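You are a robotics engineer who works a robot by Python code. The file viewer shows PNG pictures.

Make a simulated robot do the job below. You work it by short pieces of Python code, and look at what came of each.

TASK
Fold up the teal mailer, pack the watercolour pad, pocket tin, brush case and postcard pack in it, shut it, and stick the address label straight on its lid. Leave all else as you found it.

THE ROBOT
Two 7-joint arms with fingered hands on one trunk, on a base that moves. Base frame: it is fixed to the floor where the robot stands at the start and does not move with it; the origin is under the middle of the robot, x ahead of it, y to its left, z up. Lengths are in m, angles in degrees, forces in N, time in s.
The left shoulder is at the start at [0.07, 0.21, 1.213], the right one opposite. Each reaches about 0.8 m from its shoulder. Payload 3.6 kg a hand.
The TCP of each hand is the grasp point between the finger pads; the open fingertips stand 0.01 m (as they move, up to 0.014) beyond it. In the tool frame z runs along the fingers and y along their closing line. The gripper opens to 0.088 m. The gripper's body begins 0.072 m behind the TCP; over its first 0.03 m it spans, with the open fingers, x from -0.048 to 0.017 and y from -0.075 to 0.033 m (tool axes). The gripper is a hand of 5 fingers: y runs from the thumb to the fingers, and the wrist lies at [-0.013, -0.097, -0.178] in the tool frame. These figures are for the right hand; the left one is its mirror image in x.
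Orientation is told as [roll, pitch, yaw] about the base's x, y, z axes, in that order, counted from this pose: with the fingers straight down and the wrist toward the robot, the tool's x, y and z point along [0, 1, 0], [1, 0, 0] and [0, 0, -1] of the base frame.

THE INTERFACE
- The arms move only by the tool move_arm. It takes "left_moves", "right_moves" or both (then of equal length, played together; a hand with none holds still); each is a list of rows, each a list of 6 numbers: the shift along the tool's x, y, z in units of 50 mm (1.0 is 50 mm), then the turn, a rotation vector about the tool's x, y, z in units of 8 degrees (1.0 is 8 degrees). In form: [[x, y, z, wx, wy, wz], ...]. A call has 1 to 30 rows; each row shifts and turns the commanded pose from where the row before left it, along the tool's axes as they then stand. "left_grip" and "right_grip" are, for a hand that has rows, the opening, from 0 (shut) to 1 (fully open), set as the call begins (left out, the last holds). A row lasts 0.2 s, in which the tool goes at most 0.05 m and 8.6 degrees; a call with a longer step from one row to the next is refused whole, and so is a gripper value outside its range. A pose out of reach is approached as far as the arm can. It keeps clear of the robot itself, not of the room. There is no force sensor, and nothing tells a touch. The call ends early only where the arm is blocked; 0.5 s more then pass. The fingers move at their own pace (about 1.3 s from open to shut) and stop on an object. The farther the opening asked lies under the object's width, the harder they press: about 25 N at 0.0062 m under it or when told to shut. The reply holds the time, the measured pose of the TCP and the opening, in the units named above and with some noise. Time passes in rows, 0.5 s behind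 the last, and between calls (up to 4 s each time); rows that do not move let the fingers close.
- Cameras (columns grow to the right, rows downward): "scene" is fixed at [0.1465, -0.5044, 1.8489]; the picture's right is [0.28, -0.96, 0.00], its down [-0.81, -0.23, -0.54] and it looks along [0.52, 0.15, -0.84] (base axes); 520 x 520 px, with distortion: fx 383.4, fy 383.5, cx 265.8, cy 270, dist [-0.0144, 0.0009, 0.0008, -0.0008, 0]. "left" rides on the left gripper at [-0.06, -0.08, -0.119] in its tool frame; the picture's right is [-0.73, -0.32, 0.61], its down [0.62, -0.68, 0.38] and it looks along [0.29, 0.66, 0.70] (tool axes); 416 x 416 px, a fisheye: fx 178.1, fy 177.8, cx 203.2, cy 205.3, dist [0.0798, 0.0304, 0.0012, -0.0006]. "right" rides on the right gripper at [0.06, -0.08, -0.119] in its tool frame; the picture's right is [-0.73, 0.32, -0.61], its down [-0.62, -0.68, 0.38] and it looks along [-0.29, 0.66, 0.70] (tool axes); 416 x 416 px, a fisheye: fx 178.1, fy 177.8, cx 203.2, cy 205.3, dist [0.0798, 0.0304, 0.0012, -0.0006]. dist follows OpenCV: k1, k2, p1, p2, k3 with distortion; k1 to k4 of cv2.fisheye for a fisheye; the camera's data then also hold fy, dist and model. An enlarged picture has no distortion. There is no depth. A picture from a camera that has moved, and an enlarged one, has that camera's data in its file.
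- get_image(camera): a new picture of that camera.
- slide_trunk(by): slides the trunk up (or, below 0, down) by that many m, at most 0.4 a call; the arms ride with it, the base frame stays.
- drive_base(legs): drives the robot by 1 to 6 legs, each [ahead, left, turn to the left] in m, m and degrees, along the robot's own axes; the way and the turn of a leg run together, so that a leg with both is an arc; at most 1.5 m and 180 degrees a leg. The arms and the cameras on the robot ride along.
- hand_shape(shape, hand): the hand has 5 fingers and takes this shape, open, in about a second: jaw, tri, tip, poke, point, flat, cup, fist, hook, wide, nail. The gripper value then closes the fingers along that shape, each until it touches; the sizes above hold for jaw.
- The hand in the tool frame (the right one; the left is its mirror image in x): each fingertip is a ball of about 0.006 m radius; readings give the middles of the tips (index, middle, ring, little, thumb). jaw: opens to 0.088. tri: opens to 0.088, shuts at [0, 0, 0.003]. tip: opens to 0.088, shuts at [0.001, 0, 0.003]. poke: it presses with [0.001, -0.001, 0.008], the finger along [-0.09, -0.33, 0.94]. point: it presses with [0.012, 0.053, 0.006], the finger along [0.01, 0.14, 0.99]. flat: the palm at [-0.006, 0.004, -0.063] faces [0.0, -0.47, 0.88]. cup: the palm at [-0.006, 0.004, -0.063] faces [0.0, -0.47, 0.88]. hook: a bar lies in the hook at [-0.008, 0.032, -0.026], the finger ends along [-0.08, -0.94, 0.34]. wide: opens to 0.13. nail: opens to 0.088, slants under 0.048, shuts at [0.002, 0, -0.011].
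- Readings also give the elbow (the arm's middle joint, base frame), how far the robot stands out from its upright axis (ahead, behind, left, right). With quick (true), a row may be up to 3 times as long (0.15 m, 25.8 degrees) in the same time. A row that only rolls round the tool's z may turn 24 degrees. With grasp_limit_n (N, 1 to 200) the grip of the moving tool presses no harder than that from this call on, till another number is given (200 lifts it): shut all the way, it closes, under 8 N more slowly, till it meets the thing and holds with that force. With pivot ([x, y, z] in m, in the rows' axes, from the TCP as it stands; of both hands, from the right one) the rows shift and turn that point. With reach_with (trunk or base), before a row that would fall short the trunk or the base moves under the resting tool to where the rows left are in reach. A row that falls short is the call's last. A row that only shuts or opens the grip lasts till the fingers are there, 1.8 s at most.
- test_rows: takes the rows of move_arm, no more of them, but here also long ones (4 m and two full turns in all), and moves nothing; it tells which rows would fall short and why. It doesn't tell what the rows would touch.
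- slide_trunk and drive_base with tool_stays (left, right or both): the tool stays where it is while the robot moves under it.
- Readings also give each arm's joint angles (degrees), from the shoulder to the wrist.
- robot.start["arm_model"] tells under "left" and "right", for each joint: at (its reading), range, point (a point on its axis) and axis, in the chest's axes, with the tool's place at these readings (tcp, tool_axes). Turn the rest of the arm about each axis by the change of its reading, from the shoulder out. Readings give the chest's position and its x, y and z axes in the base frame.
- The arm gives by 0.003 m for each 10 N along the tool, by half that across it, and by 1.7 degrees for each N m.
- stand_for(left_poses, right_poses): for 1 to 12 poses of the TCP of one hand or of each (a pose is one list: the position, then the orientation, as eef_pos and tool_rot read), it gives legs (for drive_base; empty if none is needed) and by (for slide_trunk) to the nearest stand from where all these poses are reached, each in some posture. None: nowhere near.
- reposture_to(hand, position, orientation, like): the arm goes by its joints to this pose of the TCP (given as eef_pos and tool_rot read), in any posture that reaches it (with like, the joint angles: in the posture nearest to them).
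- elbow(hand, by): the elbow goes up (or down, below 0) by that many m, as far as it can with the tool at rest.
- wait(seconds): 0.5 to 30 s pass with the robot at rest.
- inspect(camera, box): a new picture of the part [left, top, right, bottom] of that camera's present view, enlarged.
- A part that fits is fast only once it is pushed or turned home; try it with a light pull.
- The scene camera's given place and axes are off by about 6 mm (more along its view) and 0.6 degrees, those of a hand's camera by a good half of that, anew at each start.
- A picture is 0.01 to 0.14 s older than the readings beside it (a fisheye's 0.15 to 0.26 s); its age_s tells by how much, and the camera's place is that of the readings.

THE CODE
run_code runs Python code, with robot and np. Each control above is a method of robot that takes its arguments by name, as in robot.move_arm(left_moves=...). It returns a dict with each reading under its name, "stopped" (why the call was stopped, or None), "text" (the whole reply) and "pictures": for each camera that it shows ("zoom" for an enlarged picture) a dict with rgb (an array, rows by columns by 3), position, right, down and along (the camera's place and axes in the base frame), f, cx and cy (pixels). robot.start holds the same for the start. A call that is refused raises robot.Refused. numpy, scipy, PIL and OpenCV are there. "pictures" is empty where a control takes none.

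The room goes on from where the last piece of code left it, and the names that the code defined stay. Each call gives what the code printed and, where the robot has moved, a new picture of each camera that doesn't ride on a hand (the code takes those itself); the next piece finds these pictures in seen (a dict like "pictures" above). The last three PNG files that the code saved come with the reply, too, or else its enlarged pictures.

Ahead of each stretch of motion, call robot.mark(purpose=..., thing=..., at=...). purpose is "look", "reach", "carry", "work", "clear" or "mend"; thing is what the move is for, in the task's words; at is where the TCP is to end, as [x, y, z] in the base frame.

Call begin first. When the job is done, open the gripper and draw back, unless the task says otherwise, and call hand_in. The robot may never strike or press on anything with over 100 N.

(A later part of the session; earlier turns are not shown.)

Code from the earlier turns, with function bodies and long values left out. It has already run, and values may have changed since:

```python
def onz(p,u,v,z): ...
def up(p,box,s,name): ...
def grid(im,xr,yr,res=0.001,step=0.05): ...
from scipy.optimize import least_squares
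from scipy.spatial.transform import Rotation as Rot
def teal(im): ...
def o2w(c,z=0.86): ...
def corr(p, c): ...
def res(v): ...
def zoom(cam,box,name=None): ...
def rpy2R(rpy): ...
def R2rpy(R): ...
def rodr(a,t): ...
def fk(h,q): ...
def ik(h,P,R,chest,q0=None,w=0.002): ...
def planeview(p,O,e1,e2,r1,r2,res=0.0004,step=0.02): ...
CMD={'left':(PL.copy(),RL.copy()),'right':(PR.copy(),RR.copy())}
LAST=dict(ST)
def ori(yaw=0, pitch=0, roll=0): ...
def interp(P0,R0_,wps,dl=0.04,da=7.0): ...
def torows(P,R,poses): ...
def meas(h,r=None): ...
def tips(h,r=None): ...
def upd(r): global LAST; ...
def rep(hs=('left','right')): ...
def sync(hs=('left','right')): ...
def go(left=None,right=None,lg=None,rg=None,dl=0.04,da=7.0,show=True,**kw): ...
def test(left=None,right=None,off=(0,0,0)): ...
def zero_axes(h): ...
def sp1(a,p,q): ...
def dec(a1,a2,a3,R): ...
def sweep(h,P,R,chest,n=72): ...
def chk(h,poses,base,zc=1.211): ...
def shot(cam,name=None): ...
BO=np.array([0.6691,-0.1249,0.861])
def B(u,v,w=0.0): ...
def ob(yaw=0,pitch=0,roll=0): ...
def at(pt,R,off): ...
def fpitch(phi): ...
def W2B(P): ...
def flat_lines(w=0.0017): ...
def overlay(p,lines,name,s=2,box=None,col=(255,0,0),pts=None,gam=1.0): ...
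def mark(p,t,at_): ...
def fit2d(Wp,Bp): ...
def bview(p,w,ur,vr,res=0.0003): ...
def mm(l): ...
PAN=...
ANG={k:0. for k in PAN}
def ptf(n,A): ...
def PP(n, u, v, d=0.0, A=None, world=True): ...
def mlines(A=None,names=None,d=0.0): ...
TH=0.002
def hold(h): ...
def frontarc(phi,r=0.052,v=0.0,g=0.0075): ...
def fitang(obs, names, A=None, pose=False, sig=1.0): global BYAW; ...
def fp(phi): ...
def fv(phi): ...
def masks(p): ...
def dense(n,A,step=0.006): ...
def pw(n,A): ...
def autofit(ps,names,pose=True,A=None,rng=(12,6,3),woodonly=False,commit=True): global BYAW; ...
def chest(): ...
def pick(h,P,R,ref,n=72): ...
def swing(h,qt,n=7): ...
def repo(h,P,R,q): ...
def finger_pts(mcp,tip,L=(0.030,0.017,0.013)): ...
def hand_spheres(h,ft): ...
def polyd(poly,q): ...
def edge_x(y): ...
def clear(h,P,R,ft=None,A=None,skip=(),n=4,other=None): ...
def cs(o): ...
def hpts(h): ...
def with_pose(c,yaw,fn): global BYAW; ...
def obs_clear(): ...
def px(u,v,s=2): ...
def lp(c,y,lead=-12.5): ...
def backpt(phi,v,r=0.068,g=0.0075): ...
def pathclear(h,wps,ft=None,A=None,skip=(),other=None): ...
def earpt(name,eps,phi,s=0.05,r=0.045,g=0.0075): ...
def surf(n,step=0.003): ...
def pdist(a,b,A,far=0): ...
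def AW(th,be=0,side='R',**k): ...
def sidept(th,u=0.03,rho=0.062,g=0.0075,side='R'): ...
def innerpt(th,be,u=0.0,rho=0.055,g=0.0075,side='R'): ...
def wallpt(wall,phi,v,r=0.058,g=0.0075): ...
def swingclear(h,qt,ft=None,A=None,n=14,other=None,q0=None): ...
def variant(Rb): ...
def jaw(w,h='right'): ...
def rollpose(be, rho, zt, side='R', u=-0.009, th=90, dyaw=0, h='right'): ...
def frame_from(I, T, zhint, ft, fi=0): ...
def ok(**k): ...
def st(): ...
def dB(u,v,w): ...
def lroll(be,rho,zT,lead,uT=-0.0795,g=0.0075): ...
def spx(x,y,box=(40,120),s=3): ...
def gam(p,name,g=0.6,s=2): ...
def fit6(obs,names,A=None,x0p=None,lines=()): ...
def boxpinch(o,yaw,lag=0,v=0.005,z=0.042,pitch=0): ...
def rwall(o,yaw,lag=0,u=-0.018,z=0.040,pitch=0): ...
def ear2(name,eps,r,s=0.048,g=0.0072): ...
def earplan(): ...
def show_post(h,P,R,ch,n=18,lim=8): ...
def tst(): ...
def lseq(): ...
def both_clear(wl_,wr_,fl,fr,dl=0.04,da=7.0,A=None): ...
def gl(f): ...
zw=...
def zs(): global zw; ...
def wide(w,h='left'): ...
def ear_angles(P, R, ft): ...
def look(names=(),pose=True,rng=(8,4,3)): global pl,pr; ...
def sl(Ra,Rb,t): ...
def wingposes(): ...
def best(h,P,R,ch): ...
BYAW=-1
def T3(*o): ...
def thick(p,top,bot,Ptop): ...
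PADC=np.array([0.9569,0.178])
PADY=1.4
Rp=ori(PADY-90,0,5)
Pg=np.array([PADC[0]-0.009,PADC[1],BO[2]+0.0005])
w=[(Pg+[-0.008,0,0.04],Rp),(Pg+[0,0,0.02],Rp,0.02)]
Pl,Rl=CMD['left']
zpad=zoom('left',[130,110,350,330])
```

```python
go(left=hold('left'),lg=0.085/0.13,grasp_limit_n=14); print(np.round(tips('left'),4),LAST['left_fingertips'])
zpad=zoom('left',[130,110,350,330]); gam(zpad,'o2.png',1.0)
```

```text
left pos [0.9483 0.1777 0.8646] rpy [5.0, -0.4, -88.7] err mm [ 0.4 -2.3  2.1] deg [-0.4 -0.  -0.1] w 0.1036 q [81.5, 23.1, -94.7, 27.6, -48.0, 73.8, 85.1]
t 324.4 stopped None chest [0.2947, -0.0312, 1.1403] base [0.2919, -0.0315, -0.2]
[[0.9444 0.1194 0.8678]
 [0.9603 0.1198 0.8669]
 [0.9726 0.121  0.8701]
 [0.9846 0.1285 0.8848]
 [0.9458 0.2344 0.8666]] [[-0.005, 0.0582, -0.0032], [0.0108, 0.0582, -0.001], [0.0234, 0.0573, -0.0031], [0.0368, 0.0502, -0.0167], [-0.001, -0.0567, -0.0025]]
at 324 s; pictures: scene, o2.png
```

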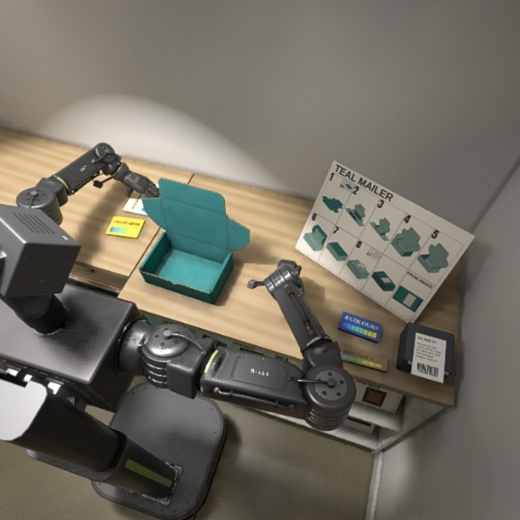

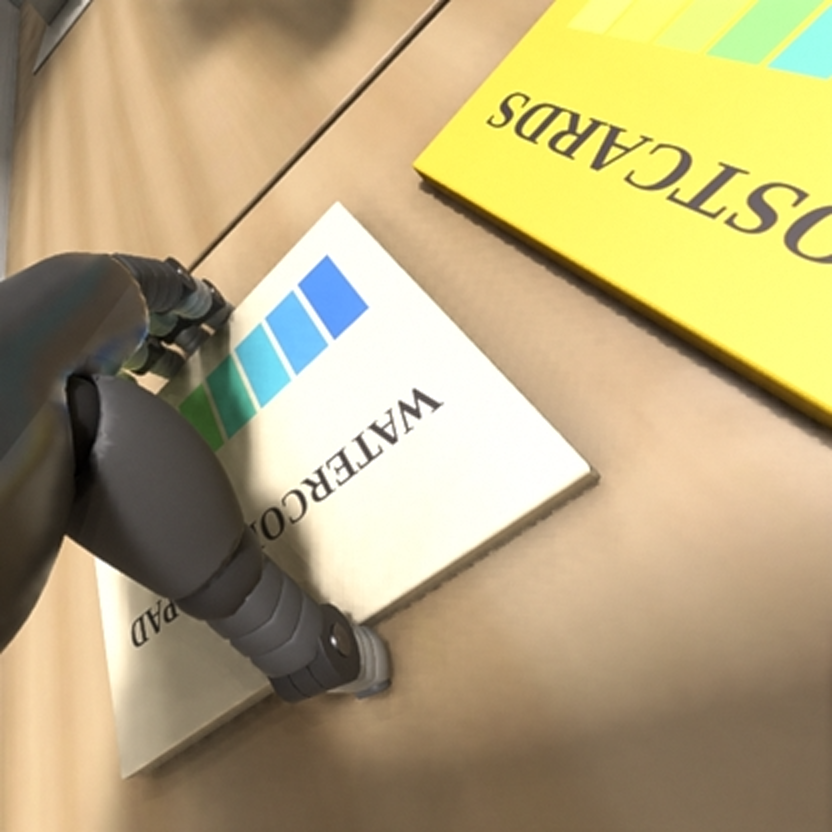

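```python
Pl,Rl=CMD['left']
mark('carry','watercolour pad',B(0,0,0.01))
go(left=[(Pl+[0,0,0.012],Rl,0.006),(Pl+[-0.004,0,0.04],Rl,0.014)]); print(LAST['left_fingertips'])
zpad=zoom('left',[130,110,350,330]); gam(zpad,'o2.png',1.0)
```

```text
left pos [0.9443 0.1801 0.9014] rpy [4.9, 0.1, -88.6] err mm [ 0.4  0.1 -1.1] deg [0.1 0.1 0. ] w 0.1009 q [85.9, 27.6, -95.4, 36.9, -49.4, 73.7, 91.2]
t 326.0 stopped None chest [0.2944, -0.0299, 1.1403] base [0.2919, -0.0315, -0.2]
[[-0.0054, 0.0569, -0.0025], [0.0084, 0.0577, 0.0], [0.0227, 0.0561, -0.0027], [0.0364, 0.0501, -0.0171], [-0.0008, -0.0567, -0.0024]]
at 326 s; pictures: scene, o2.png
```

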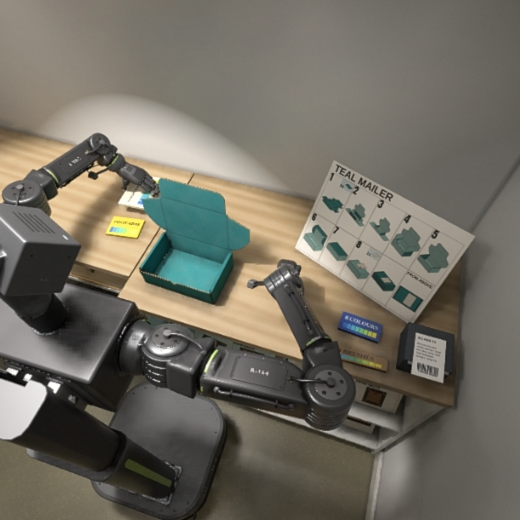

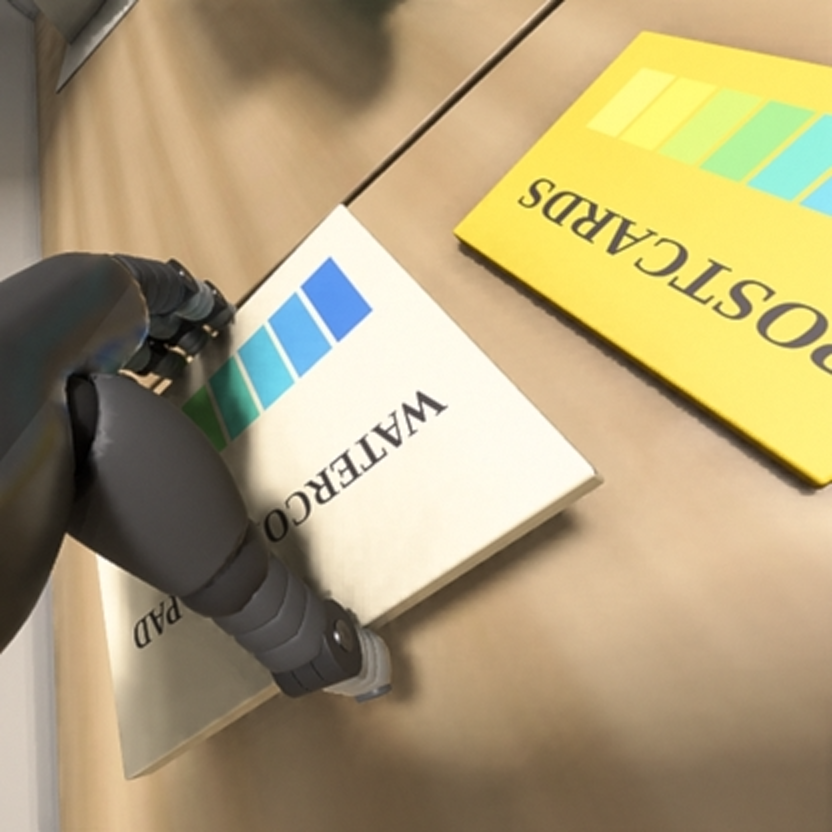

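```python
FP_=np.array(LAST['left_fingertips'])
Rpl=ob(0,0,5); Ppl=B(0.0,-0.008,0.004)
print(cs(clear('left',Ppl,Rpl,FP_,n=6)))
for ch in ((0.15,-0.03,1.25),(0.15,-0.06,1.25),(0.18,-0.07,1.25),(0.15,-0.06,1.30),(0.12,-0.05,1.25)):
    print(ch,best('left',Ppl,Rpl,ch)); print('     up',best('left',Ppl+[-0.01,0,0.095],Rpl,ch))
Pl,Rl=CMD['left']; c0=chest()
for ch in ((0.15,-0.06,1.25),(0.15,-0.06,1.30),(0.12,-0.05,1.25)):
    o=np.array(ch)-c0
    for mid in ((0.70,0.10,0.99),(0.66,0.12,0.98),(0.66,0.04,1.0)):
        w=[(Pl+o,Rl),(np.array([0.73,0.19,1.0]),ori(-80,0,5)),(np.array(mid),ori(-50,0,5)),(np.array([0.665,-0.03,0.985]),ori(-20,0,5)),(Ppl+[-0.012,0,0.095],Rpl),(Ppl,Rpl)]
        print(ch,mid,test(left=w,off=o)[:120].replace('\n',' '))
```

```text
base/mid6:-4 table/mid6:-2 back/mid6:7 front/th4:8 stripR/cam:36 innerR/cam:36
(0.15, -0.03, 1.25) mg 19 [79, -2, -116, 70, 45, -62, 91] e[0.51 0.14 1.18] | mg 19 [79, -2, -116, 70, -135, 62, -89] e[0.51 0.14 1.18]
     up mg 18 [98, -2, -121, 84, 60, -63, 95] e[0.52 0.15 1.28] | mg 18 [98, -2, -121, 84, -120, 63, -85] e[0.52 0.15 1.28]
(0.15, -0.06, 1.25) mg 20 [81, 2, -118, 76, 45, -61, 93] e[0.52 0.14 1.19] | mg 20 [81, 2, -118, 76, -135, 61, -87] e[0.52 0.14 1.19]
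     up mg 20 [100, 2, -124, 89, 59, -61, 97] e[0.52 0.14 1.29] | mg 20 [100, 2, -124, 89, -121, 61, -83] e[0.52 0.14 1.29]
(0.18, -0.07, 1.25) mg 19 [88, 2, -128, 85, 46, -59, 105] e[0.55 0.13 1.22] | mg 19 [88, 2, -128, 85, -134, 59, -75] e[0.55 0.13 1.22]
     up mg 18 [102, 4, -124, 97, 57, -63, 103] e[0.55 0.14 1.3 ] | mg 18 [102, 4, -124, 97, -123, 63, -77] e[0.55 0.14 1.3 ]
(0.15, -0.06, 1.3) mg 23 [74, 0, -119, 68, 40, -57, 93] e[0.51 0.13 1.2 ] | mg 23 [74, 0, -119, 68, -140, 57, -87] e[0.51 0.13 1.2 ]
     up mg 22 [93, 1, -125, 84, 53, -59, 99] e[0.53 0.13 1.3 ] | mg 22 [93, 1, -125, 84, -127, 59, -81] e[0.53 0.13 1.3 ]
(0.12, -0.05, 1.25) mg 22 [80, -1, -117, 65, 48, -57, 86] e[0.49 0.13 1.18] | mg 22 [80, -1, -117, 65, -132, 57, -94] e[0.49 0.13 1.18]
     up mg 23 [98, 0, -123, 79, 62, -58, 91] e[0.49 0.14 1.28] | mg 23 [98, 0, -123, 79, -118, 58, -89] e[0.49 0.14 1.28]
(0.15, -0.06, 1.25) (0.7, 0.1, 0.99) left hand would fall short: row 3, 4, 5, 6 (row 3: joint 7 at its end (1 is at the shoulder); short by 0.01 m and 3.0 de
(0.15, -0.06, 1.25) (0.66, 0.12, 0.98) left hand would fall short: row 4, 5, 6 (row 4: joint 6, 7 at its end (1 is at the shoulder); short by 0.123 m and 25.0 
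(0.15, -0.06, 1.25) (0.66, 0.04, 1.0) left hand would fall short: row 3, 4, 5, 6 (row 3: joint 6, 7 at its end (1 is at the shoulder); short by 0.011 m and 2.
(0.15, -0.06, 1.3) (0.7, 0.1, 0.99) left hand would fall short: row 4, 5, 6 (row 4: joint 6, 7 at its end (1 is at the shoulder); short by 0.08 m and 18.0 d
(0.15, -0.06, 1.3) (0.66, 0.12, 0.98) left hand would fall short: row 4, 5, 6 (row 4: joint 6, 7 at its end (1 is at the shoulder); short by 0.093 m and 18.0 
(0.15, -0.06, 1.3) (0.66, 0.04, 1.0) left hand would fall short: row 4, 5, 6 (row 4: joint 6, 7 at its end (1 is at the shoulder); short by 0.061 m and 26.0 
(0.12, -0.05, 1.25) (0.7, 0.1, 0.99) left hand would fall short: row 4, 5, 6 (row 4: joint 6, 7 at its end (1 is at the shoulder); short by 0.098 m and 22.0 
(0.12, -0.05, 1.25) (0.66, 0.12, 0.98) left hand would fall short: row 4, 5, 6 (row 4: joint 6, 7 at its end (1 is at the shoulder); short by 0.115 m and 24.0 
(0.12, -0.05, 1.25) (0.66, 0.04, 1.0) left hand would fall short: row 4, 5, 6 (row 4: joint 6, 7 at its end (1 is at the shoulder); short by 0.071 m and 31.0
at 326 s; pictures: scene
```

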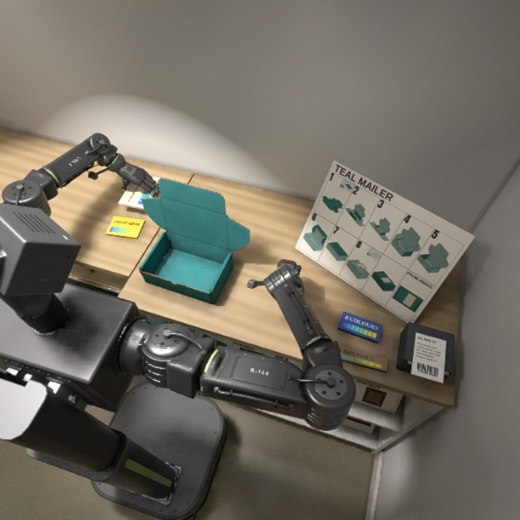

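```python
for ch in ((0.16,-0.06,1.22),(0.16,-0.06,1.27),(0.20,-0.08,1.25)):
    print('chest',ch)
    for nm,h,P,R in (('post','left',(0.819,0.188,0.871),ori(7,0,0)),('post pl','left',B(0.01,0,0.035),ob(0,0,0)),('tin','right',(0.672,-0.62,0.873),ori(-5,0,0)),('brush','right',(0.58,-0.62,0.872),ori(0,0,0)),('tin pl','right',B(0.02,0,0.022),ob(0,0,0)),('br pl','right',B(-0.035,0,0.02),ob(0,0,0))):
        print('  ',nm,best(h,P,R,ch))
```

```text
chest (0.16, -0.06, 1.22)
   post mg 38 [79, 37, -104, 70, 53, -43, 62] e[0.48 0.31 1.16] | mg 37 [79, 37, -104, 70, -127, 43, -118] e[0.48 0.31 1.16]
   post pl mg 23 [91, 8, -119, 87, 50, -58, 96] e[0.54 0.17 1.21] | mg 23 [91, 8, -119, 87, -130, 58, -84] e[0.54 0.17 1.21]
   tin mg 51 [68, 76, -96, 69, 99, -26, -6] e[ 0.32 -0.56  1.18] | mg 13 [18, 40, 19, 69, -136, 68, 156] e[ 0.33 -0.47  1.01]
   brush mg 49 [-16, 95, -23, 86, 115, -16, -21] e[ 0.26 -0.58  1.23] | mg 15 [-11, 50, 27, 86, -117, 63, 157] e[ 0.22 -0.51  1.03]
   tin pl mg 23 [93, 16, -124, 91, 48, -57, 103] e[ 0.53 -0.33  1.22] | mg 23 [93, 16, -124, 91, -132, 57, -77] e[ 0.53 -0.33  1.22]
   br pl mg 17 [94, 17, -125, 104, 43, -64, 112] e[ 0.53 -0.34  1.22] | mg 17 [94, 17, -125, 104, -137, 64, -68] e[ 0.53 -0.34  1.22]
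chest (0.16, -0.06, 1.27)
   post mg 43 [73, 33, -103, 62, 51, -38, 62] e[0.48 0.3  1.18] | mg 35 [73, 33, -103, 62, -129, 38, -118] e[0.48 0.3  1.18]
   post pl mg 25 [84, 6, -120, 81, 45, -56, 98] e[0.53 0.16 1.22] | mg 25 [84, 6, -120, 81, -135, 56, -82] e[0.53 0.16 1.22]
   tin mg 56 [58, 71, -91, 62, 106, -21, -14] e[ 0.34 -0.55  1.2 ] | mg 20 [18, 39, 16, 62, -134, 60, 152] e[ 0.33 -0.47  1.06]
   brush mg 57 [11, 84, -48, 80, 107, -17, -22] e[ 0.26 -0.57  1.22] | mg 20 [82, 85, -127, 80, -53, 11, 146] e[ 0.28 -0.57  1.25]
   tin pl mg 22 [86, 14, -125, 85, 43, -54, 105] e[ 0.53 -0.32  1.23] | mg 22 [86, 14, -125, 85, -137, 54, -75] e[ 0.53 -0.32  1.23]
   br pl mg 19 [86, 16, -126, 98, 37, -62, 114] e[ 0.53 -0.33  1.23] | mg 19 [86, 16, -126, 98, -143, 62, -66] e[ 0.53 -0.33  1.23]
chest (0.2, -0.08, 1.25)
   post mg 39 [76, 44, -106, 79, 45, -42, 70] e[0.5  0.32 1.18] | mg 29 [76, 44, -106, 79, -135, 42, -110] e[0.5  0.32 1.18]
   post pl mg 20 [89, 11, -122, 96, 42, -61, 105] e[0.57 0.17 1.23] | mg 20 [89, 11, -122, 96, -138, 61, -75] e[0.57 0.17 1.23]
   tin mg 59 [45, 81, -76, 80, 84, -22, 7] e[ 0.33 -0.59  1.2 ] | mg 13 [7, 36, 26, 80, -137, 68, 156] e[ 0.32 -0.48  1.01]
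   brush mg 51 [40, 95, -84, 93, 99, -10, -8] e[ 0.27 -0.6   1.25] | mg 34 [-15, 99, -36, 93, -41, 3, 138] e[ 0.3  -0.59  1.27]
   tin pl mg 19 [88, 14, -124, 95, 42, -62, 110] e[ 0.57 -0.34  1.23] | mg 19 [88, 14, -124, 95, -138, 62, -70] e[ 0.57 -0.34  1.23]
   br pl mg 15 [94, 10, -132, 106, 41, -65, 125] e[ 0.57 -0.32  1.25] | mg 15 [94, 10, -132, 106, -139, 65, -55] e[ 0.57 -0.32  1.25]
at 326 s; pictures: none, as the robot has not moved
```

```python
Pl,Rl=meas('left')
print(cs(clear('left',Pl+[-0.13,-0.022,0.13],Rl,FP_,n=3)))
r=upd(robot.slide_trunk(by=0.13)); r=upd(robot.drive_base(legs=[[-0.13,-0.022,0.0]])); sync(); rep(); print(LAST['left_fingertips'])
zs(); autofit([zw],['back'],rng=(6,3)); overlay(zw,mlines(ANG),'o.png',2,pts=np.r_[tips('left'),tips('right')])
pl=shot('left'); overlay(pl,mlines(ANG),'o2.png',2)
```

```text
dustL/idx6:29 lid/idx6:94 tuck/idx4:102
left pos [0.8126 0.1559 1.0313] rpy [4.8, 0.1, -88.8] err mm [0. 0. 0.] deg [0. 0. 0.] w 0.102 q [86.2, 27.6, -96.1, 36.9, -48.7, 73.6, 91.2]
right pos [ 0.5957 -0.4038  1.0455] rpy [0.0, -4.6, 5.1] err mm [0. 0. 0.] deg [0. 0. 0.] w 0.0349 q [73.8, 94.1, -85.7, 129.8, 54.8, -46.4, 44.6]
t 330.4 stopped None chest [0.1635, -0.0527, 1.2687] base [0.1589, -0.0532, -0.1]
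[[-0.0047, 0.0578, -0.0029], [0.0084, 0.0577, 0.0], [0.0224, 0.0572, -0.0027], [0.0364, 0.0501, -0.0171], [-0.0003, -0.0561, -0.0016]]
{'back': 85.1} [ 0.7035 -0.0951  0.8615] -3.7 n 312 med 0.16
at 330 s; pictures: scene, o.png, o2.png
```

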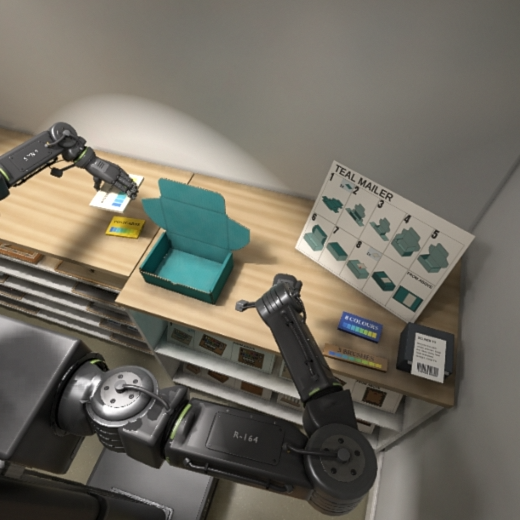

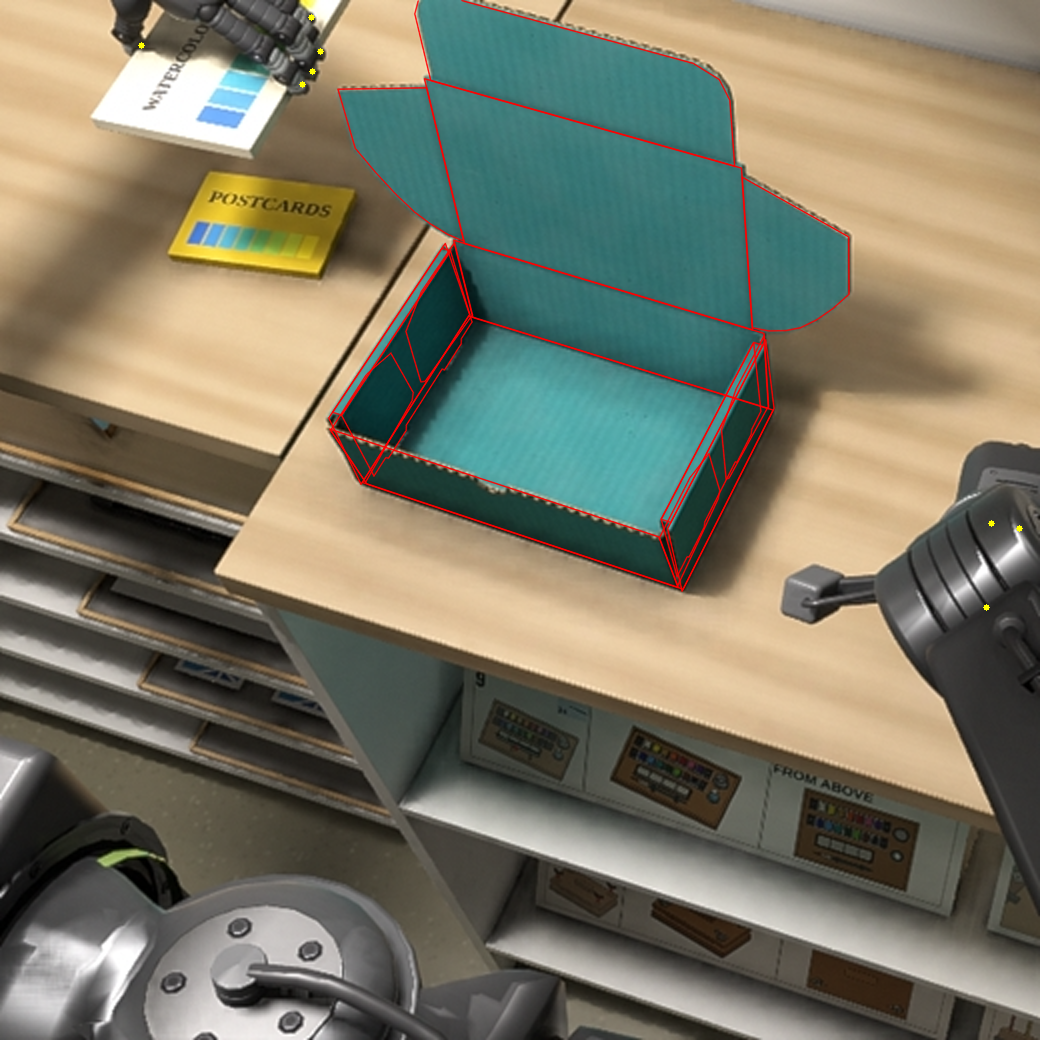

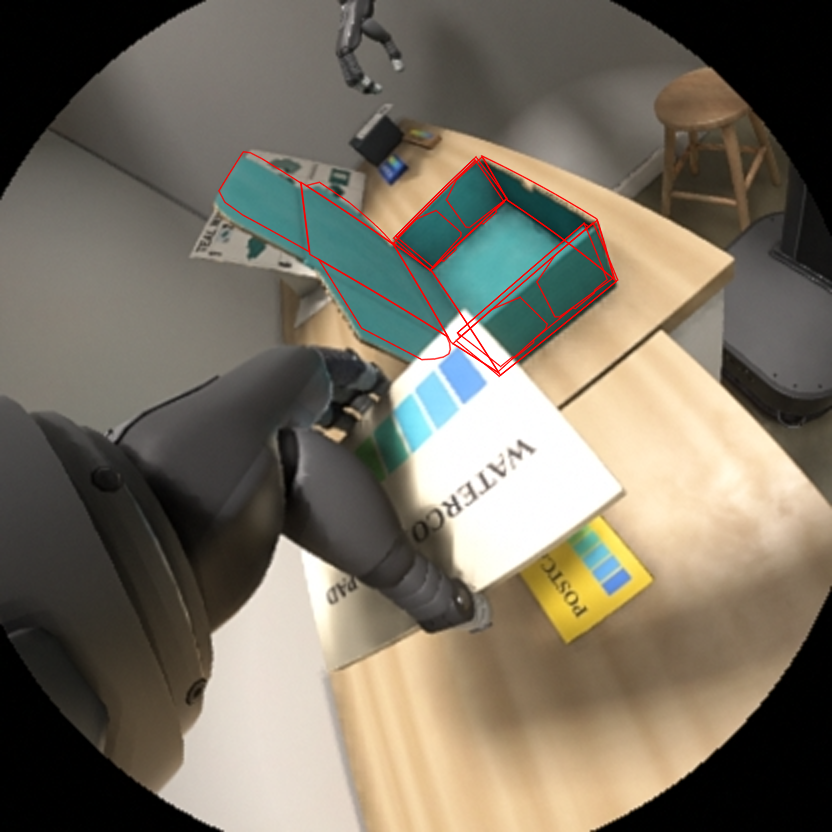

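```python
PADT=np.array([[x_+0.008,y_,z_] for x_ in np.linspace(-0.0735,0.0735,9) for y_ in np.linspace(-0.052,0.052,5) for z_ in (0,)]); PADT[:,2]=0.0875*PADT[:,0]*1.0-0.001
def objclear(pts,A=None):
    q=W2B(pts)-[0,0,TH/2]; out=[]
    for pn in PAN:
        Rn,t=ptf(pn,A or ANG); l=(q-t)@Rn; out.append((np.hypot(polyd(PAN[pn][3],l[:,:2]),l[:,2]).min()-0.005,pn))
    m=min(out); return '%s %.0f'%(m[1],m[0]*1000)
def jpath(h,q0,q1,Pa,Ra,Pb,Rb,n):
    out=[]; f0=fk(h,q0); f1=fk(h,q1)
    for t in np.linspace(0,1,n+1)[1:]:
        p,R,_=fk(h,q0+(q1-q0)*t)
        dp=(Pa-f0[0]-chest())*(1-t)+(Pb-f1[0]-chest())*t
        dr=Rot.from_matrix(Ra@f0[1].T).as_rotvec()*(1-t)+Rot.from_matrix(Rb@f1[1].T).as_rotvec()*t
        out.append((p+chest()+dp,Rot.from_rotvec(dr).as_matrix()@R))
    return out
Pl,Rl=CMD['left']; q0=np.array(LAST['left_joint angles'])
print(np.round((Pl+PADT@Rl.T)[[0,-1]],3))
Pa_,Ra_=np.array([0.70,0.18,0.97]),ori(-68,0,5)
Pb_,Rb_=np.array([0.655,0.11,0.97]),ori(-28,0,5)
for nm,P,R in (('a',Pa_,Ra_),('b',Pb_,Rb_)): show_post('left',P,R,chest(),24,lim=12)
```

```text
[[0.746 0.207 1.033]
 [0.895 0.106 1.032]]
[0.7  0.18 0.97] [  5.  -0. -68.]
     mg 17 [ 45.  51. -47.  91.  85. -64. -45.] [0.39 0.38 1.13]
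     mg 17 [ 45.  51. -47.  91. -95.  64. 135.] [0.39 0.38 1.13]
     mg 28 [ 60.  57. -70.  91.  95. -53. -45.] [0.4  0.4  1.18]
     mg 28 [ 60.  57. -70.  91. -85.  53. 135.] [0.4  0.4  1.18]
     mg 38 [ 79.  58. -97.  91. 107. -43. -48.] [0.41 0.4  1.23]
     mg 38 [ 79.  58. -97.  91. -73.  43. 132.] [0.41 0.4  1.23]
     mg 25 [  97.   54. -122.   91.  124.  -33.  -56.] [0.43 0.39 1.28]
     mg 25 [  97.   54. -122.   91.  -56.   33.  124.] [0.43 0.39 1.28]
[0.655 0.11  0.97 ] [  5.   0. -28.]
     mg 17 [ 49.  53. -64. 118.  41. -64.  34.] [0.39 0.39 1.14]
     mg 17 [  49.   53.  -64.  118. -139.   64. -146.] [0.39 0.39 1.14]
     mg 26 [ 70.  56. -90. 118.  43. -55.  45.] [0.42 0.4  1.2 ]
     mg 26 [  70.   56.  -90.  118. -137.   55. -135.] [0.42 0.4  1.2 ]
     mg 26 [  91.   53. -115.  118.   42.  -47.   58.] [0.44 0.39 1.26]
     mg 26 [  91.   53. -115.  118. -138.   47. -122.] [0.44 0.39 1.26]
at 330 s; pictures: none, as the robot has not moved
```

```python
Pup,Rup=B(-0.02,-0.008,0.11),ob(0,0,5)
for nm,(P1,R1_),ref in (('b',(Pb_,Rb_),[91,53,-115,118,42,-47,58]),('c',(np.array([0.65,0.02,0.985]),ori(-12,0,5)),[95,25,-120,105,50,-58,85]),('up',(Pup,Rup),[95,5,-122,90,53,-60,99])):
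    q1=pick('left',P1,R1_,ref)[1]; print(nm,np.round(q1))
    jp=jpath('left',q0,q1,Pl,Rl,P1,R1_,10)
    for P,R in jp: print('   ',np.round(P,3),np.round(R2rpy(R)),cs(clear('left',P,R,FP_,n=1)),objclear(P+PADT@R.T))
    print(test(left=jp+[(Pup,Rup),(Ppl,Rpl)])[:200])
```

```text
b [  91.   53. -115.  118.   42.  -47.   58.]
    [0.829 0.118 1.045] [ 13.  -8. -88.] dustL/idx6:18 dustL -2
    [0.839 0.086 1.061] [ 19. -17. -86.] dustL/idx6:34 dustL 3
    [0.843 0.063 1.075] [ 22. -24. -83.] tuck/idx3:33 tuck 5
    [0.843 0.05  1.084] [ 22. -30. -76.] tuck/idx2:29 tuck 1
    [0.837 0.046 1.084] [ 20. -33. -68.] dustL/th4:22 tuck -3
    [0.824 0.05  1.074] [ 15. -34. -57.] dustL/th4:16 tuck -2
    [0.802 0.059 1.054] [ 10. -30. -47.] tuck/idx3:28 tuck -4
    [0.768 0.073 1.027] [  7. -23. -38.] dustL/idx5:-5 dustL -5
    [0.719 0.09  0.997] [  5. -13. -32.] dustL/ring6:19 dustL 25
    [0.655 0.11  0.97 ] [  5.   0. -28.] sideL/idx6:62 sideL 29
every row is in reach
left fingertips at the last pose, as now bent (base frame): [[0.761, -0.112, 0.869], [0.761, -0.098, 0.867], [0.762, -0.085, 0.871], [0.754, -0.072, 0.886], [0.647, -0.1, 0.868]]
c [  98.   31. -120.  117.   43.  -64.   91.]
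    [0.834 0.095 1.051] [ 12.  -9. -87.] dustL/idx6:24 dustL 3
    [0.844 0.042 1.073] [ 16. -18. -84.] tuck/idx1:23 tuck -1
    [ 0.846 -0.001  1.092] [ 17. -26. -78.] tuck/idx0:14 tuck -3
    [ 0.842 -0.033  1.104] [ 13. -33. -70.] tuck/th0:-0 tuck -5
    [ 0.833 -0.052  1.105] [  7. -36. -58.] tuck/th0:-8 tuck -4
    [ 0.817 -0.06   1.094] [  0. -35. -45.] tuck/palm:-2 tuck -5
    [ 0.792 -0.057  1.072] [ -4. -29. -34.] tuck/palm:-10 lid -4
    [ 0.757 -0.043  1.042] [ -5. -21. -25.] tuck/ring2:-7 lid -3
    [ 0.709 -0.017  1.01 ] [ -2. -11. -18.] lid/ring6:18 dustL 8
    [0.65  0.02  0.985] [  5.   0. -12.] stripL/mid6:40 stripL 43
every row is in reach
left fingertips at the last pose, as now bent (base frame): [[0.761, -0.112, 0.868], [0.761, -0.098, 0.867], [0.762, -0.084, 0.871], [0.754, -0.072, 0.886], [0.647, -0.1, 0.868]]
up [  96.    4. -120.   93.   54.  -66.   99.]
    [0.838 0.078 1.053] [ 11. -10. -86.] dustL/idx5:29 dustL -0
    [0.853 0.007 1.077] [ 14. -20. -82.] tuck/palm:21 dustL -4
    [ 0.858 -0.051  1.099] [ 13. -29. -75.] tuck/th0:10 tuck -5
    [ 0.857 -0.097  1.112] [  8. -35. -65.] tuck/th0:7 tuck -3
    [ 0.851 -0.13   1.112] [ -1. -37. -51.] tuck/th0:-1 tuck -0
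    [ 0.838 -0.151  1.099] [ -8. -34. -38.] tuck/th0:-14 tuck -4
    [ 0.815 -0.159  1.072] [-12. -28. -27.] tuck/palm:-11 lid -5
    [ 0.782 -0.155  1.037] [-11. -18. -18.] tuck/palm:-12 lid -5
    [ 0.737 -0.135  1.001] [ -5.  -9. -11.] lid/lit4:-7 lid -4
    [ 0.683 -0.102  0.972] [ 5.  0. -4.] front/th4:31 front 32
every row is in reach
left fingertips at the last pose, as now bent (base frame): [[0.761, -0.112, 0.869], [0.761, -0.098, 0.867], [0.762, -0.085, 0.871], [0.754, -0.072, 0.886], [0.647, -0.1, 0.868]]
at 330 s; pictures: scene
```

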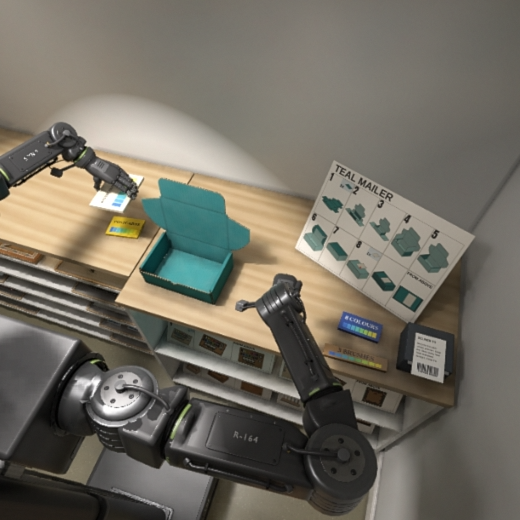

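```python
def qpath(h,q0,qm,q1,Pa,Ra,Pb,Rb,n,tm=0.5):
    out=[]; f0=fk(h,q0); f1=fk(h,q1)
    C=np.polyfit([0,tm,1],np.array([q0,qm,q1]),2)
    for t in np.linspace(0,1,n+1)[1:]:
        p,R,_=fk(h,C[0]*t*t+C[1]*t+C[2])
        dp=(Pa-f0[0]-chest())*(1-t)+(Pb-f1[0]-chest())*t
        dr=Rot.from_matrix(Ra@f0[1].T).as_rotvec()*(1-t)+Rot.from_matrix(Rb@f1[1].T).as_rotvec()*t
        out.append((p+chest()+dp,Rot.from_rotvec(dr).as_matrix()@R))
    return out
Pup=B(-0.035,-0.008,0.115); q1=pick('left',Pup,Rup,[95,5,-122,90,53,-60,99])[1]
for tgt in ((0.675,0.09,1.0),(0.66,0.11,0.99)):
    f=lambda x: fk('left',np.array([x[0],x[1],-118,x[2],0,5,92]))[0]+chest()-tgt
    r=least_squares(f,[85,45,100]); qm=np.array([r.x[0],r.x[1],-118,r.x[2],0,5,92]); print(np.round(qm),np.round(r.fun,3))
    jp=qpath('left',q0,qm,q1,Pl,Rl,Pup,Rup,12)
    for P,R in jp: print('   ',np.round(P,3),np.round(R2rpy(R)),cs(clear('left',P,R,FP_,n=1)),objclear(P+PADT@R.T))
    print(test(left=jp+[(Ppl+[0,0,0.09],Rpl),(Ppl,Rpl)])[:100])
```

```text
[  89.   60. -118.  107.    0.    5.   92.] [-0. -0.  0.]
    [0.787 0.17  1.015] [  7.  -6. -86.] dustL/mid6:39 dustL 47
    [0.754 0.165 1.004] [  7. -12. -82.] dustL/ring6:44 dustL 49
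    [0.723 0.15  0.999] [  4. -19. -75.] dustL/ring6:50 dustL 47
    [0.699 0.13  0.999] [ -1. -24. -65.] dustL/ring6:57 dustL 45
    [0.683 0.108 1.   ] [ -8. -26. -53.] dustL/ring6:62 dustL 44
    [0.676 0.087 0.999] [-14. -25. -42.] dustL/ring6:62 dustL 42
    [0.673 0.067 0.992] [-18. -21. -32.] dustL/ring6:59 dustL 44
    [0.674 0.047 0.981] [-19. -14. -25.] sideL/mid6:49 sideL 45
    [0.677 0.023 0.97 ] [-16.  -8. -19.] sideL/th4:28 sideL 26
    [ 0.68  -0.006  0.963] [-11.  -3. -13.] stripL/ring6:19 sideL 12
    [ 0.68  -0.046  0.964] [-3.  0. -8.] front/th4:24 stripL 13
    [ 0.668 -0.101  0.976] [ 5.  0. -4.] front/th4:38 front 38
every row is in reach
left fingertips at the last pose, as now bent (base frame): [[0.761, -0.112, 0
[  87.   64. -118.  109.    0.    5.   92.] [-0. -0.  0.]
    [0.783 0.179 1.01 ] [  6.  -5. -86.] dustL/mid6:48 dustL 56
    [0.745 0.18  0.995] [  5. -12. -80.] dustL/ring6:61 dustL 66
    [0.71  0.168 0.989] [  2. -19. -72.] dustL/ring6:70 dustL 69
    [0.684 0.149 0.989] [ -3. -24. -62.] dustL/ring6:78 dustL 70
    [0.668 0.128 0.99 ] [-10. -26. -50.] dustL/ring6:80 dustL 71
    [0.661 0.107 0.989] [-16. -24. -39.] dustL/ring6:78 dustL 71
    [0.659 0.087 0.982] [-20. -19. -29.] sideL/idx6:70 sideL 66
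    [0.662 0.065 0.972] [-21. -13. -22.] sideL/mid6:47 sideL 46
    [0.667 0.039 0.961] [-18.  -6. -17.] sideL/mid6:23 sideL 24
    [0.674 0.006 0.956] [-12.  -2. -12.] stripL/ring6:10 stripL 8
    [ 0.678 -0.039  0.96 ] [-4.  1. -8.] front/th4:21 sideL 8
    [ 0.668 -0.101  0.976] [ 5.  0. -4.] front/th4:38 front 38
every row is in reach
left fingertips at the last pose, as now bent (base frame): [[0.761, -0.112, 0
at 330 s; pictures: scene
```

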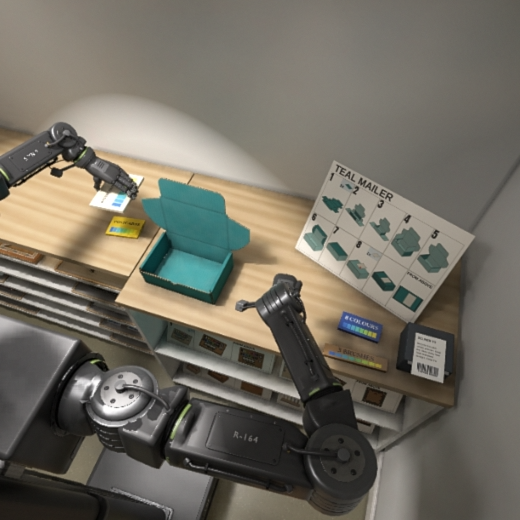

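```python
tgt=(0.675,0.09,1.0)
r=least_squares(lambda x: fk('left',np.array([x[0],x[1],-118,x[2],0,5,92]))[0]+chest()-tgt,[85,45,100]); qm=np.array([r.x[0],r.x[1],-118,r.x[2],0,5,92])
jp=qpath('left',q0,qm,q1,Pl,Rl,Pup,Rup,12)
add=[0,0,0,0,0,0,0.002,0.008,0.016,0.02,0.016,0.0]
jp=[(P+[0,0,a],R) for (P,R),a in zip(jp,add)]; jp[-1]=(B(-0.012,-0.008,0.108),Rup)
print([objclear(P+PADT@R.T) for P,R in jp[-5:]])
if ok(left=jp+[(Ppl,Rpl)]):
    go(left=jp,dl=0.03,da=6.5); print(LAST['left_fingertips'])
    zs(); overlay(zw,mlines(ANG),'o.png',2,pts=tips('left'))
    pl=shot('left'); overlay(pl,mlines(ANG),'o2.png',2,gam=0.8)
    pr=shot('right'); overlay(pr,mlines(ANG),'o3.png',2,gam=0.8)
```

```text
['dustL 44', 'sideL 40', 'sideL 32', 'sideL 28', 'front 33']
left pos [ 0.6899 -0.1012  0.9688] rpy [4.7, -0.2, -3.5] err mm [-1.1  1.1 -0.7] deg [-0.3 -0.2  0.2] w 0.1021 q [102.3, 0.6, -127.4, 92.1, 58.9, -59.2, 103.9]
t 335.9 stopped None chest [0.1614, -0.0534, 1.2697] base [0.1589, -0.0532, -0.1]
[[-0.0047, 0.0578, -0.0029], [0.0091, 0.0578, -0.0006], [0.0224, 0.0572, -0.0027], [0.0364, 0.0501, -0.0171], [-0.0001, -0.0555, -0.0023]]
at 336 s; pictures: scene, o.png, o2.png, o3.png
```

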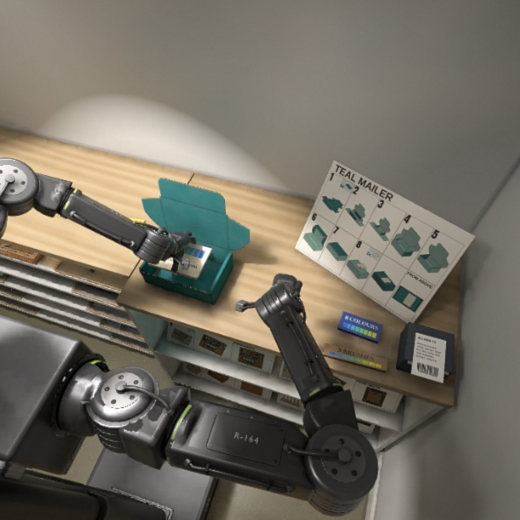

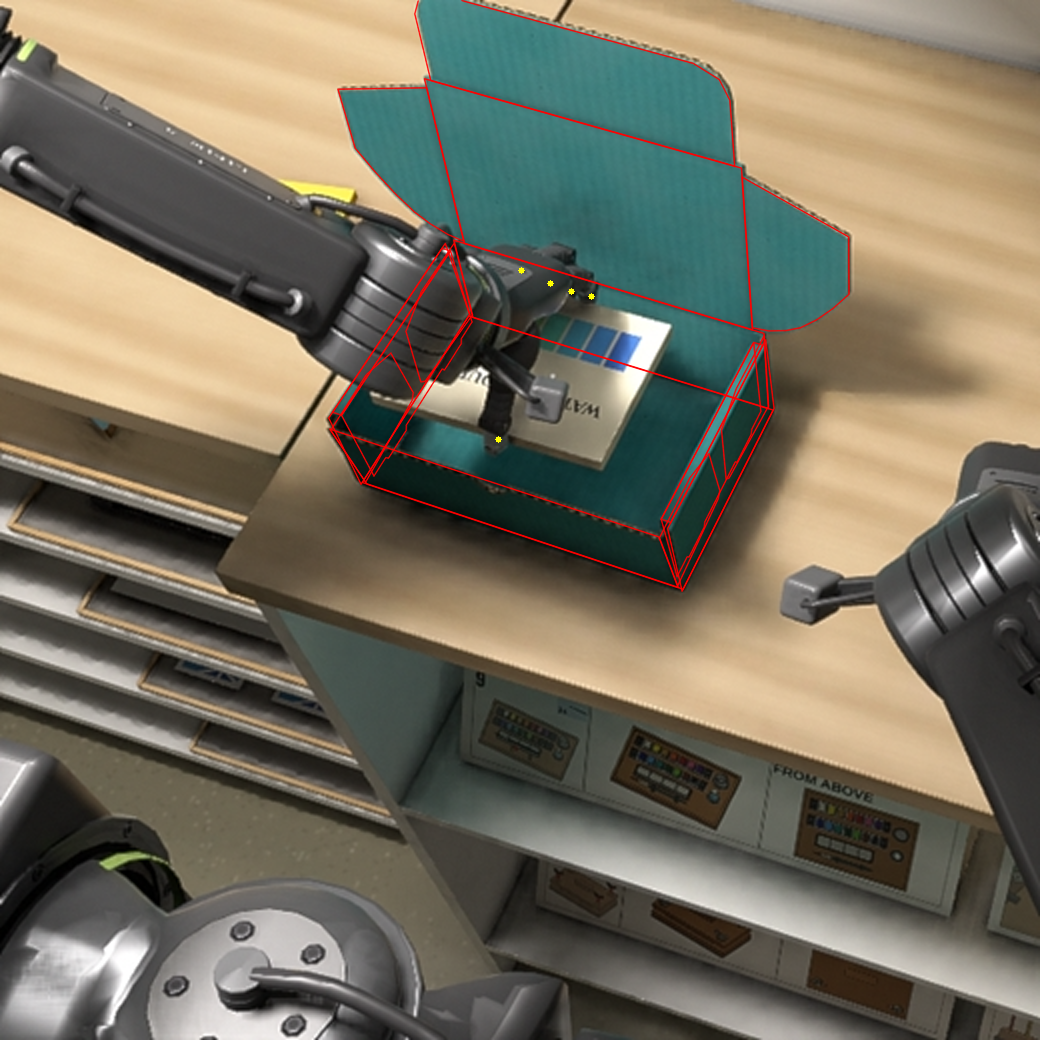

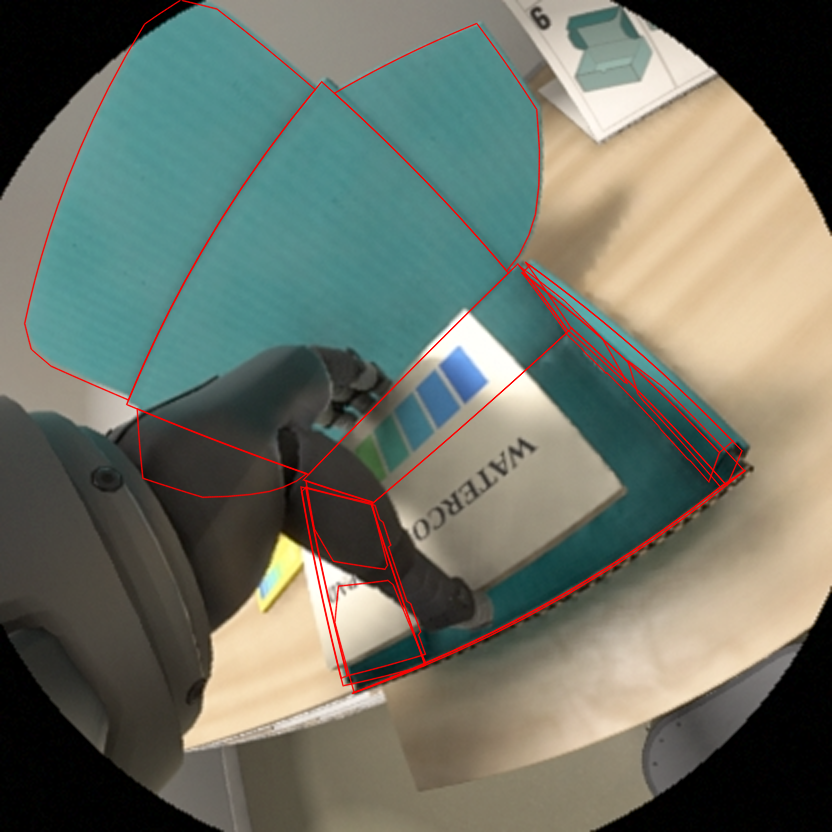

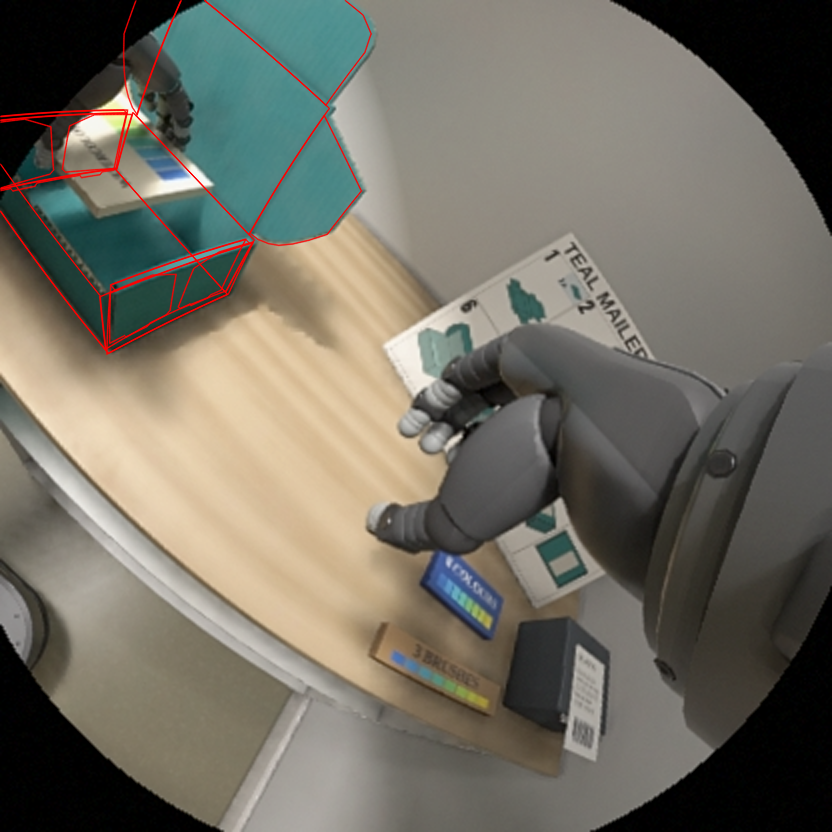

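```python
BOs=BO.copy(); BYs=BYAW
obs=[(pl,px(752,468),'front',(-145,-109.5),0),(pl,px(484,22),'dustR',(255.5,-167.5),0),(pl,px(541,112),'dustR',(207,-167.5),0),(pl,px(352,692),'front',(-145,109.5),0),(pl,px(325,78),'lid',(285,-101.7),0)]
fitang(obs,[],pose=True)
zr=zoom('right',[175,260,275,370]); gam(zr,'zr.png',0.8)
zt=zoom('scene',[315,300,395,380]); gam(zt,'zt.png',0.8)
```

```text
{} [ 0.7025 -0.0968  0.8615] -3.86 res [-0.7  0.9 -1.6 -1.2 -0.2 -2.7  0.8  0.6 -0.2 -0.3]
at 336 s; pictures: zr.png, zt.png
```

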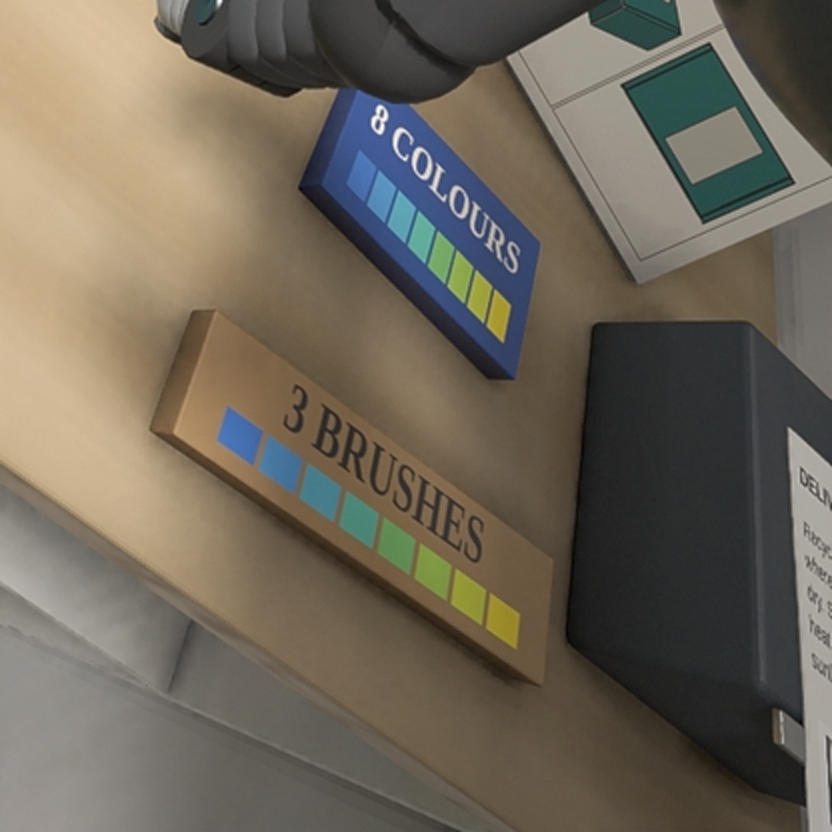

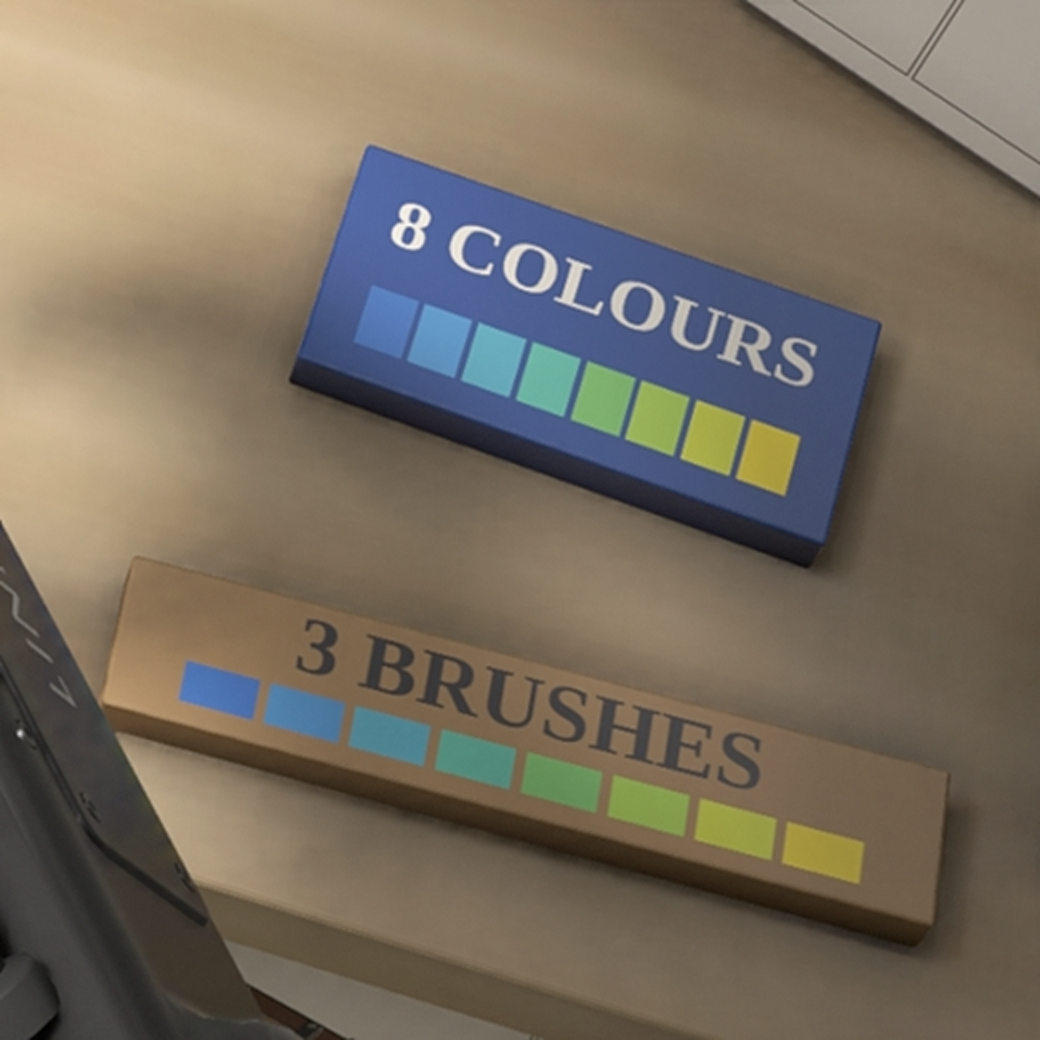

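```python
tNL=T3((zt,px(301,357)),(zr,px(322,187))); tNR=T3((zt,px(826,543)),(zr,px(515,378))); tFR=T3((zt,px(882,323)),(zr,px(541,241)))
bNL=T3((zt,px(103,703)),(zr,px(173,432))); bNR=T3((zt,px(931,925)),(zr,px(543,684))); bFR=T3((zt,px(949,773)),(zr,px(553,560))); bFL=T3((zt,px(134,556)),(zr,px(215,310)))
T3((zt,px(290,380)),(zr,px(299,188)))
print('thick',thick(zt,None,px(290,380),onz(zt,*px(301,357),0.877)),thick(zt,None,px(808,567),onz(zt,*px(826,543),0.877)),thick(zt,None,px(914,946),onz(zt,*px(931,925),0.875)))
for z,qs in ((0.8775,((322,187),(515,378),(541,241))),(0.8755,((173,432),(543,684),(553,560),(215,310)))): print([np.round(onz(zr,*px(*q),z),4) for q in qs])
for z,qs in ((0.8775,((301,357),(826,543),(882,323),(368,146))),(0.8755,((103,703),(931,925),(949,773),(134,556)))): print([np.round(onz(zt,*px(*q),z),4) for q in qs])
```

```text
[ 0.6467 -0.5618  0.8818] [1.6 1.6]
[ 0.6365 -0.6744  0.881 ] [1.8 1.8]
[ 0.6901 -0.6792  0.8819] [1.9 1.9]
[ 0.5606 -0.5379  0.8785] [2. 2.]
[ 0.5608 -0.705   0.881 ] [2. 2.]
[ 0.5931 -0.7046  0.8813] [1.7 1.7]
[ 0.5932 -0.5372  0.8796] [1.7 1.7]
[ 0.6472 -0.5614  0.8693] [1.7 1.7]
thick 0.011886043936781391 0.01338371954574145 0.012750603744415294
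[array([ 0.6507, -0.5655,  0.8775]), array([ 0.6402, -0.6795,  0.8775]), array([ 0.6955, -0.6852,  0.8775])]
[array([ 0.5632, -0.5409,  0.8755]), array([ 0.5641, -0.7134,  0.8755]), array([ 0.5968, -0.7132,  0.8755]), array([ 0.5964, -0.5407,  0.8755])]
[array([ 0.6471, -0.5621,  0.8775]), array([ 0.6362, -0.6749,  0.8775]), array([ 0.6903, -0.6801,  0.8775]), array([ 0.7013, -0.5669,  0.8775])]
[array([ 0.5598, -0.5374,  0.8755]), array([ 0.561 , -0.7057,  0.8755]), array([ 0.5939, -0.7056,  0.8755]), array([ 0.5933, -0.5371,  0.8755])]
at 336 s; pictures: none, as the robot has not moved
```

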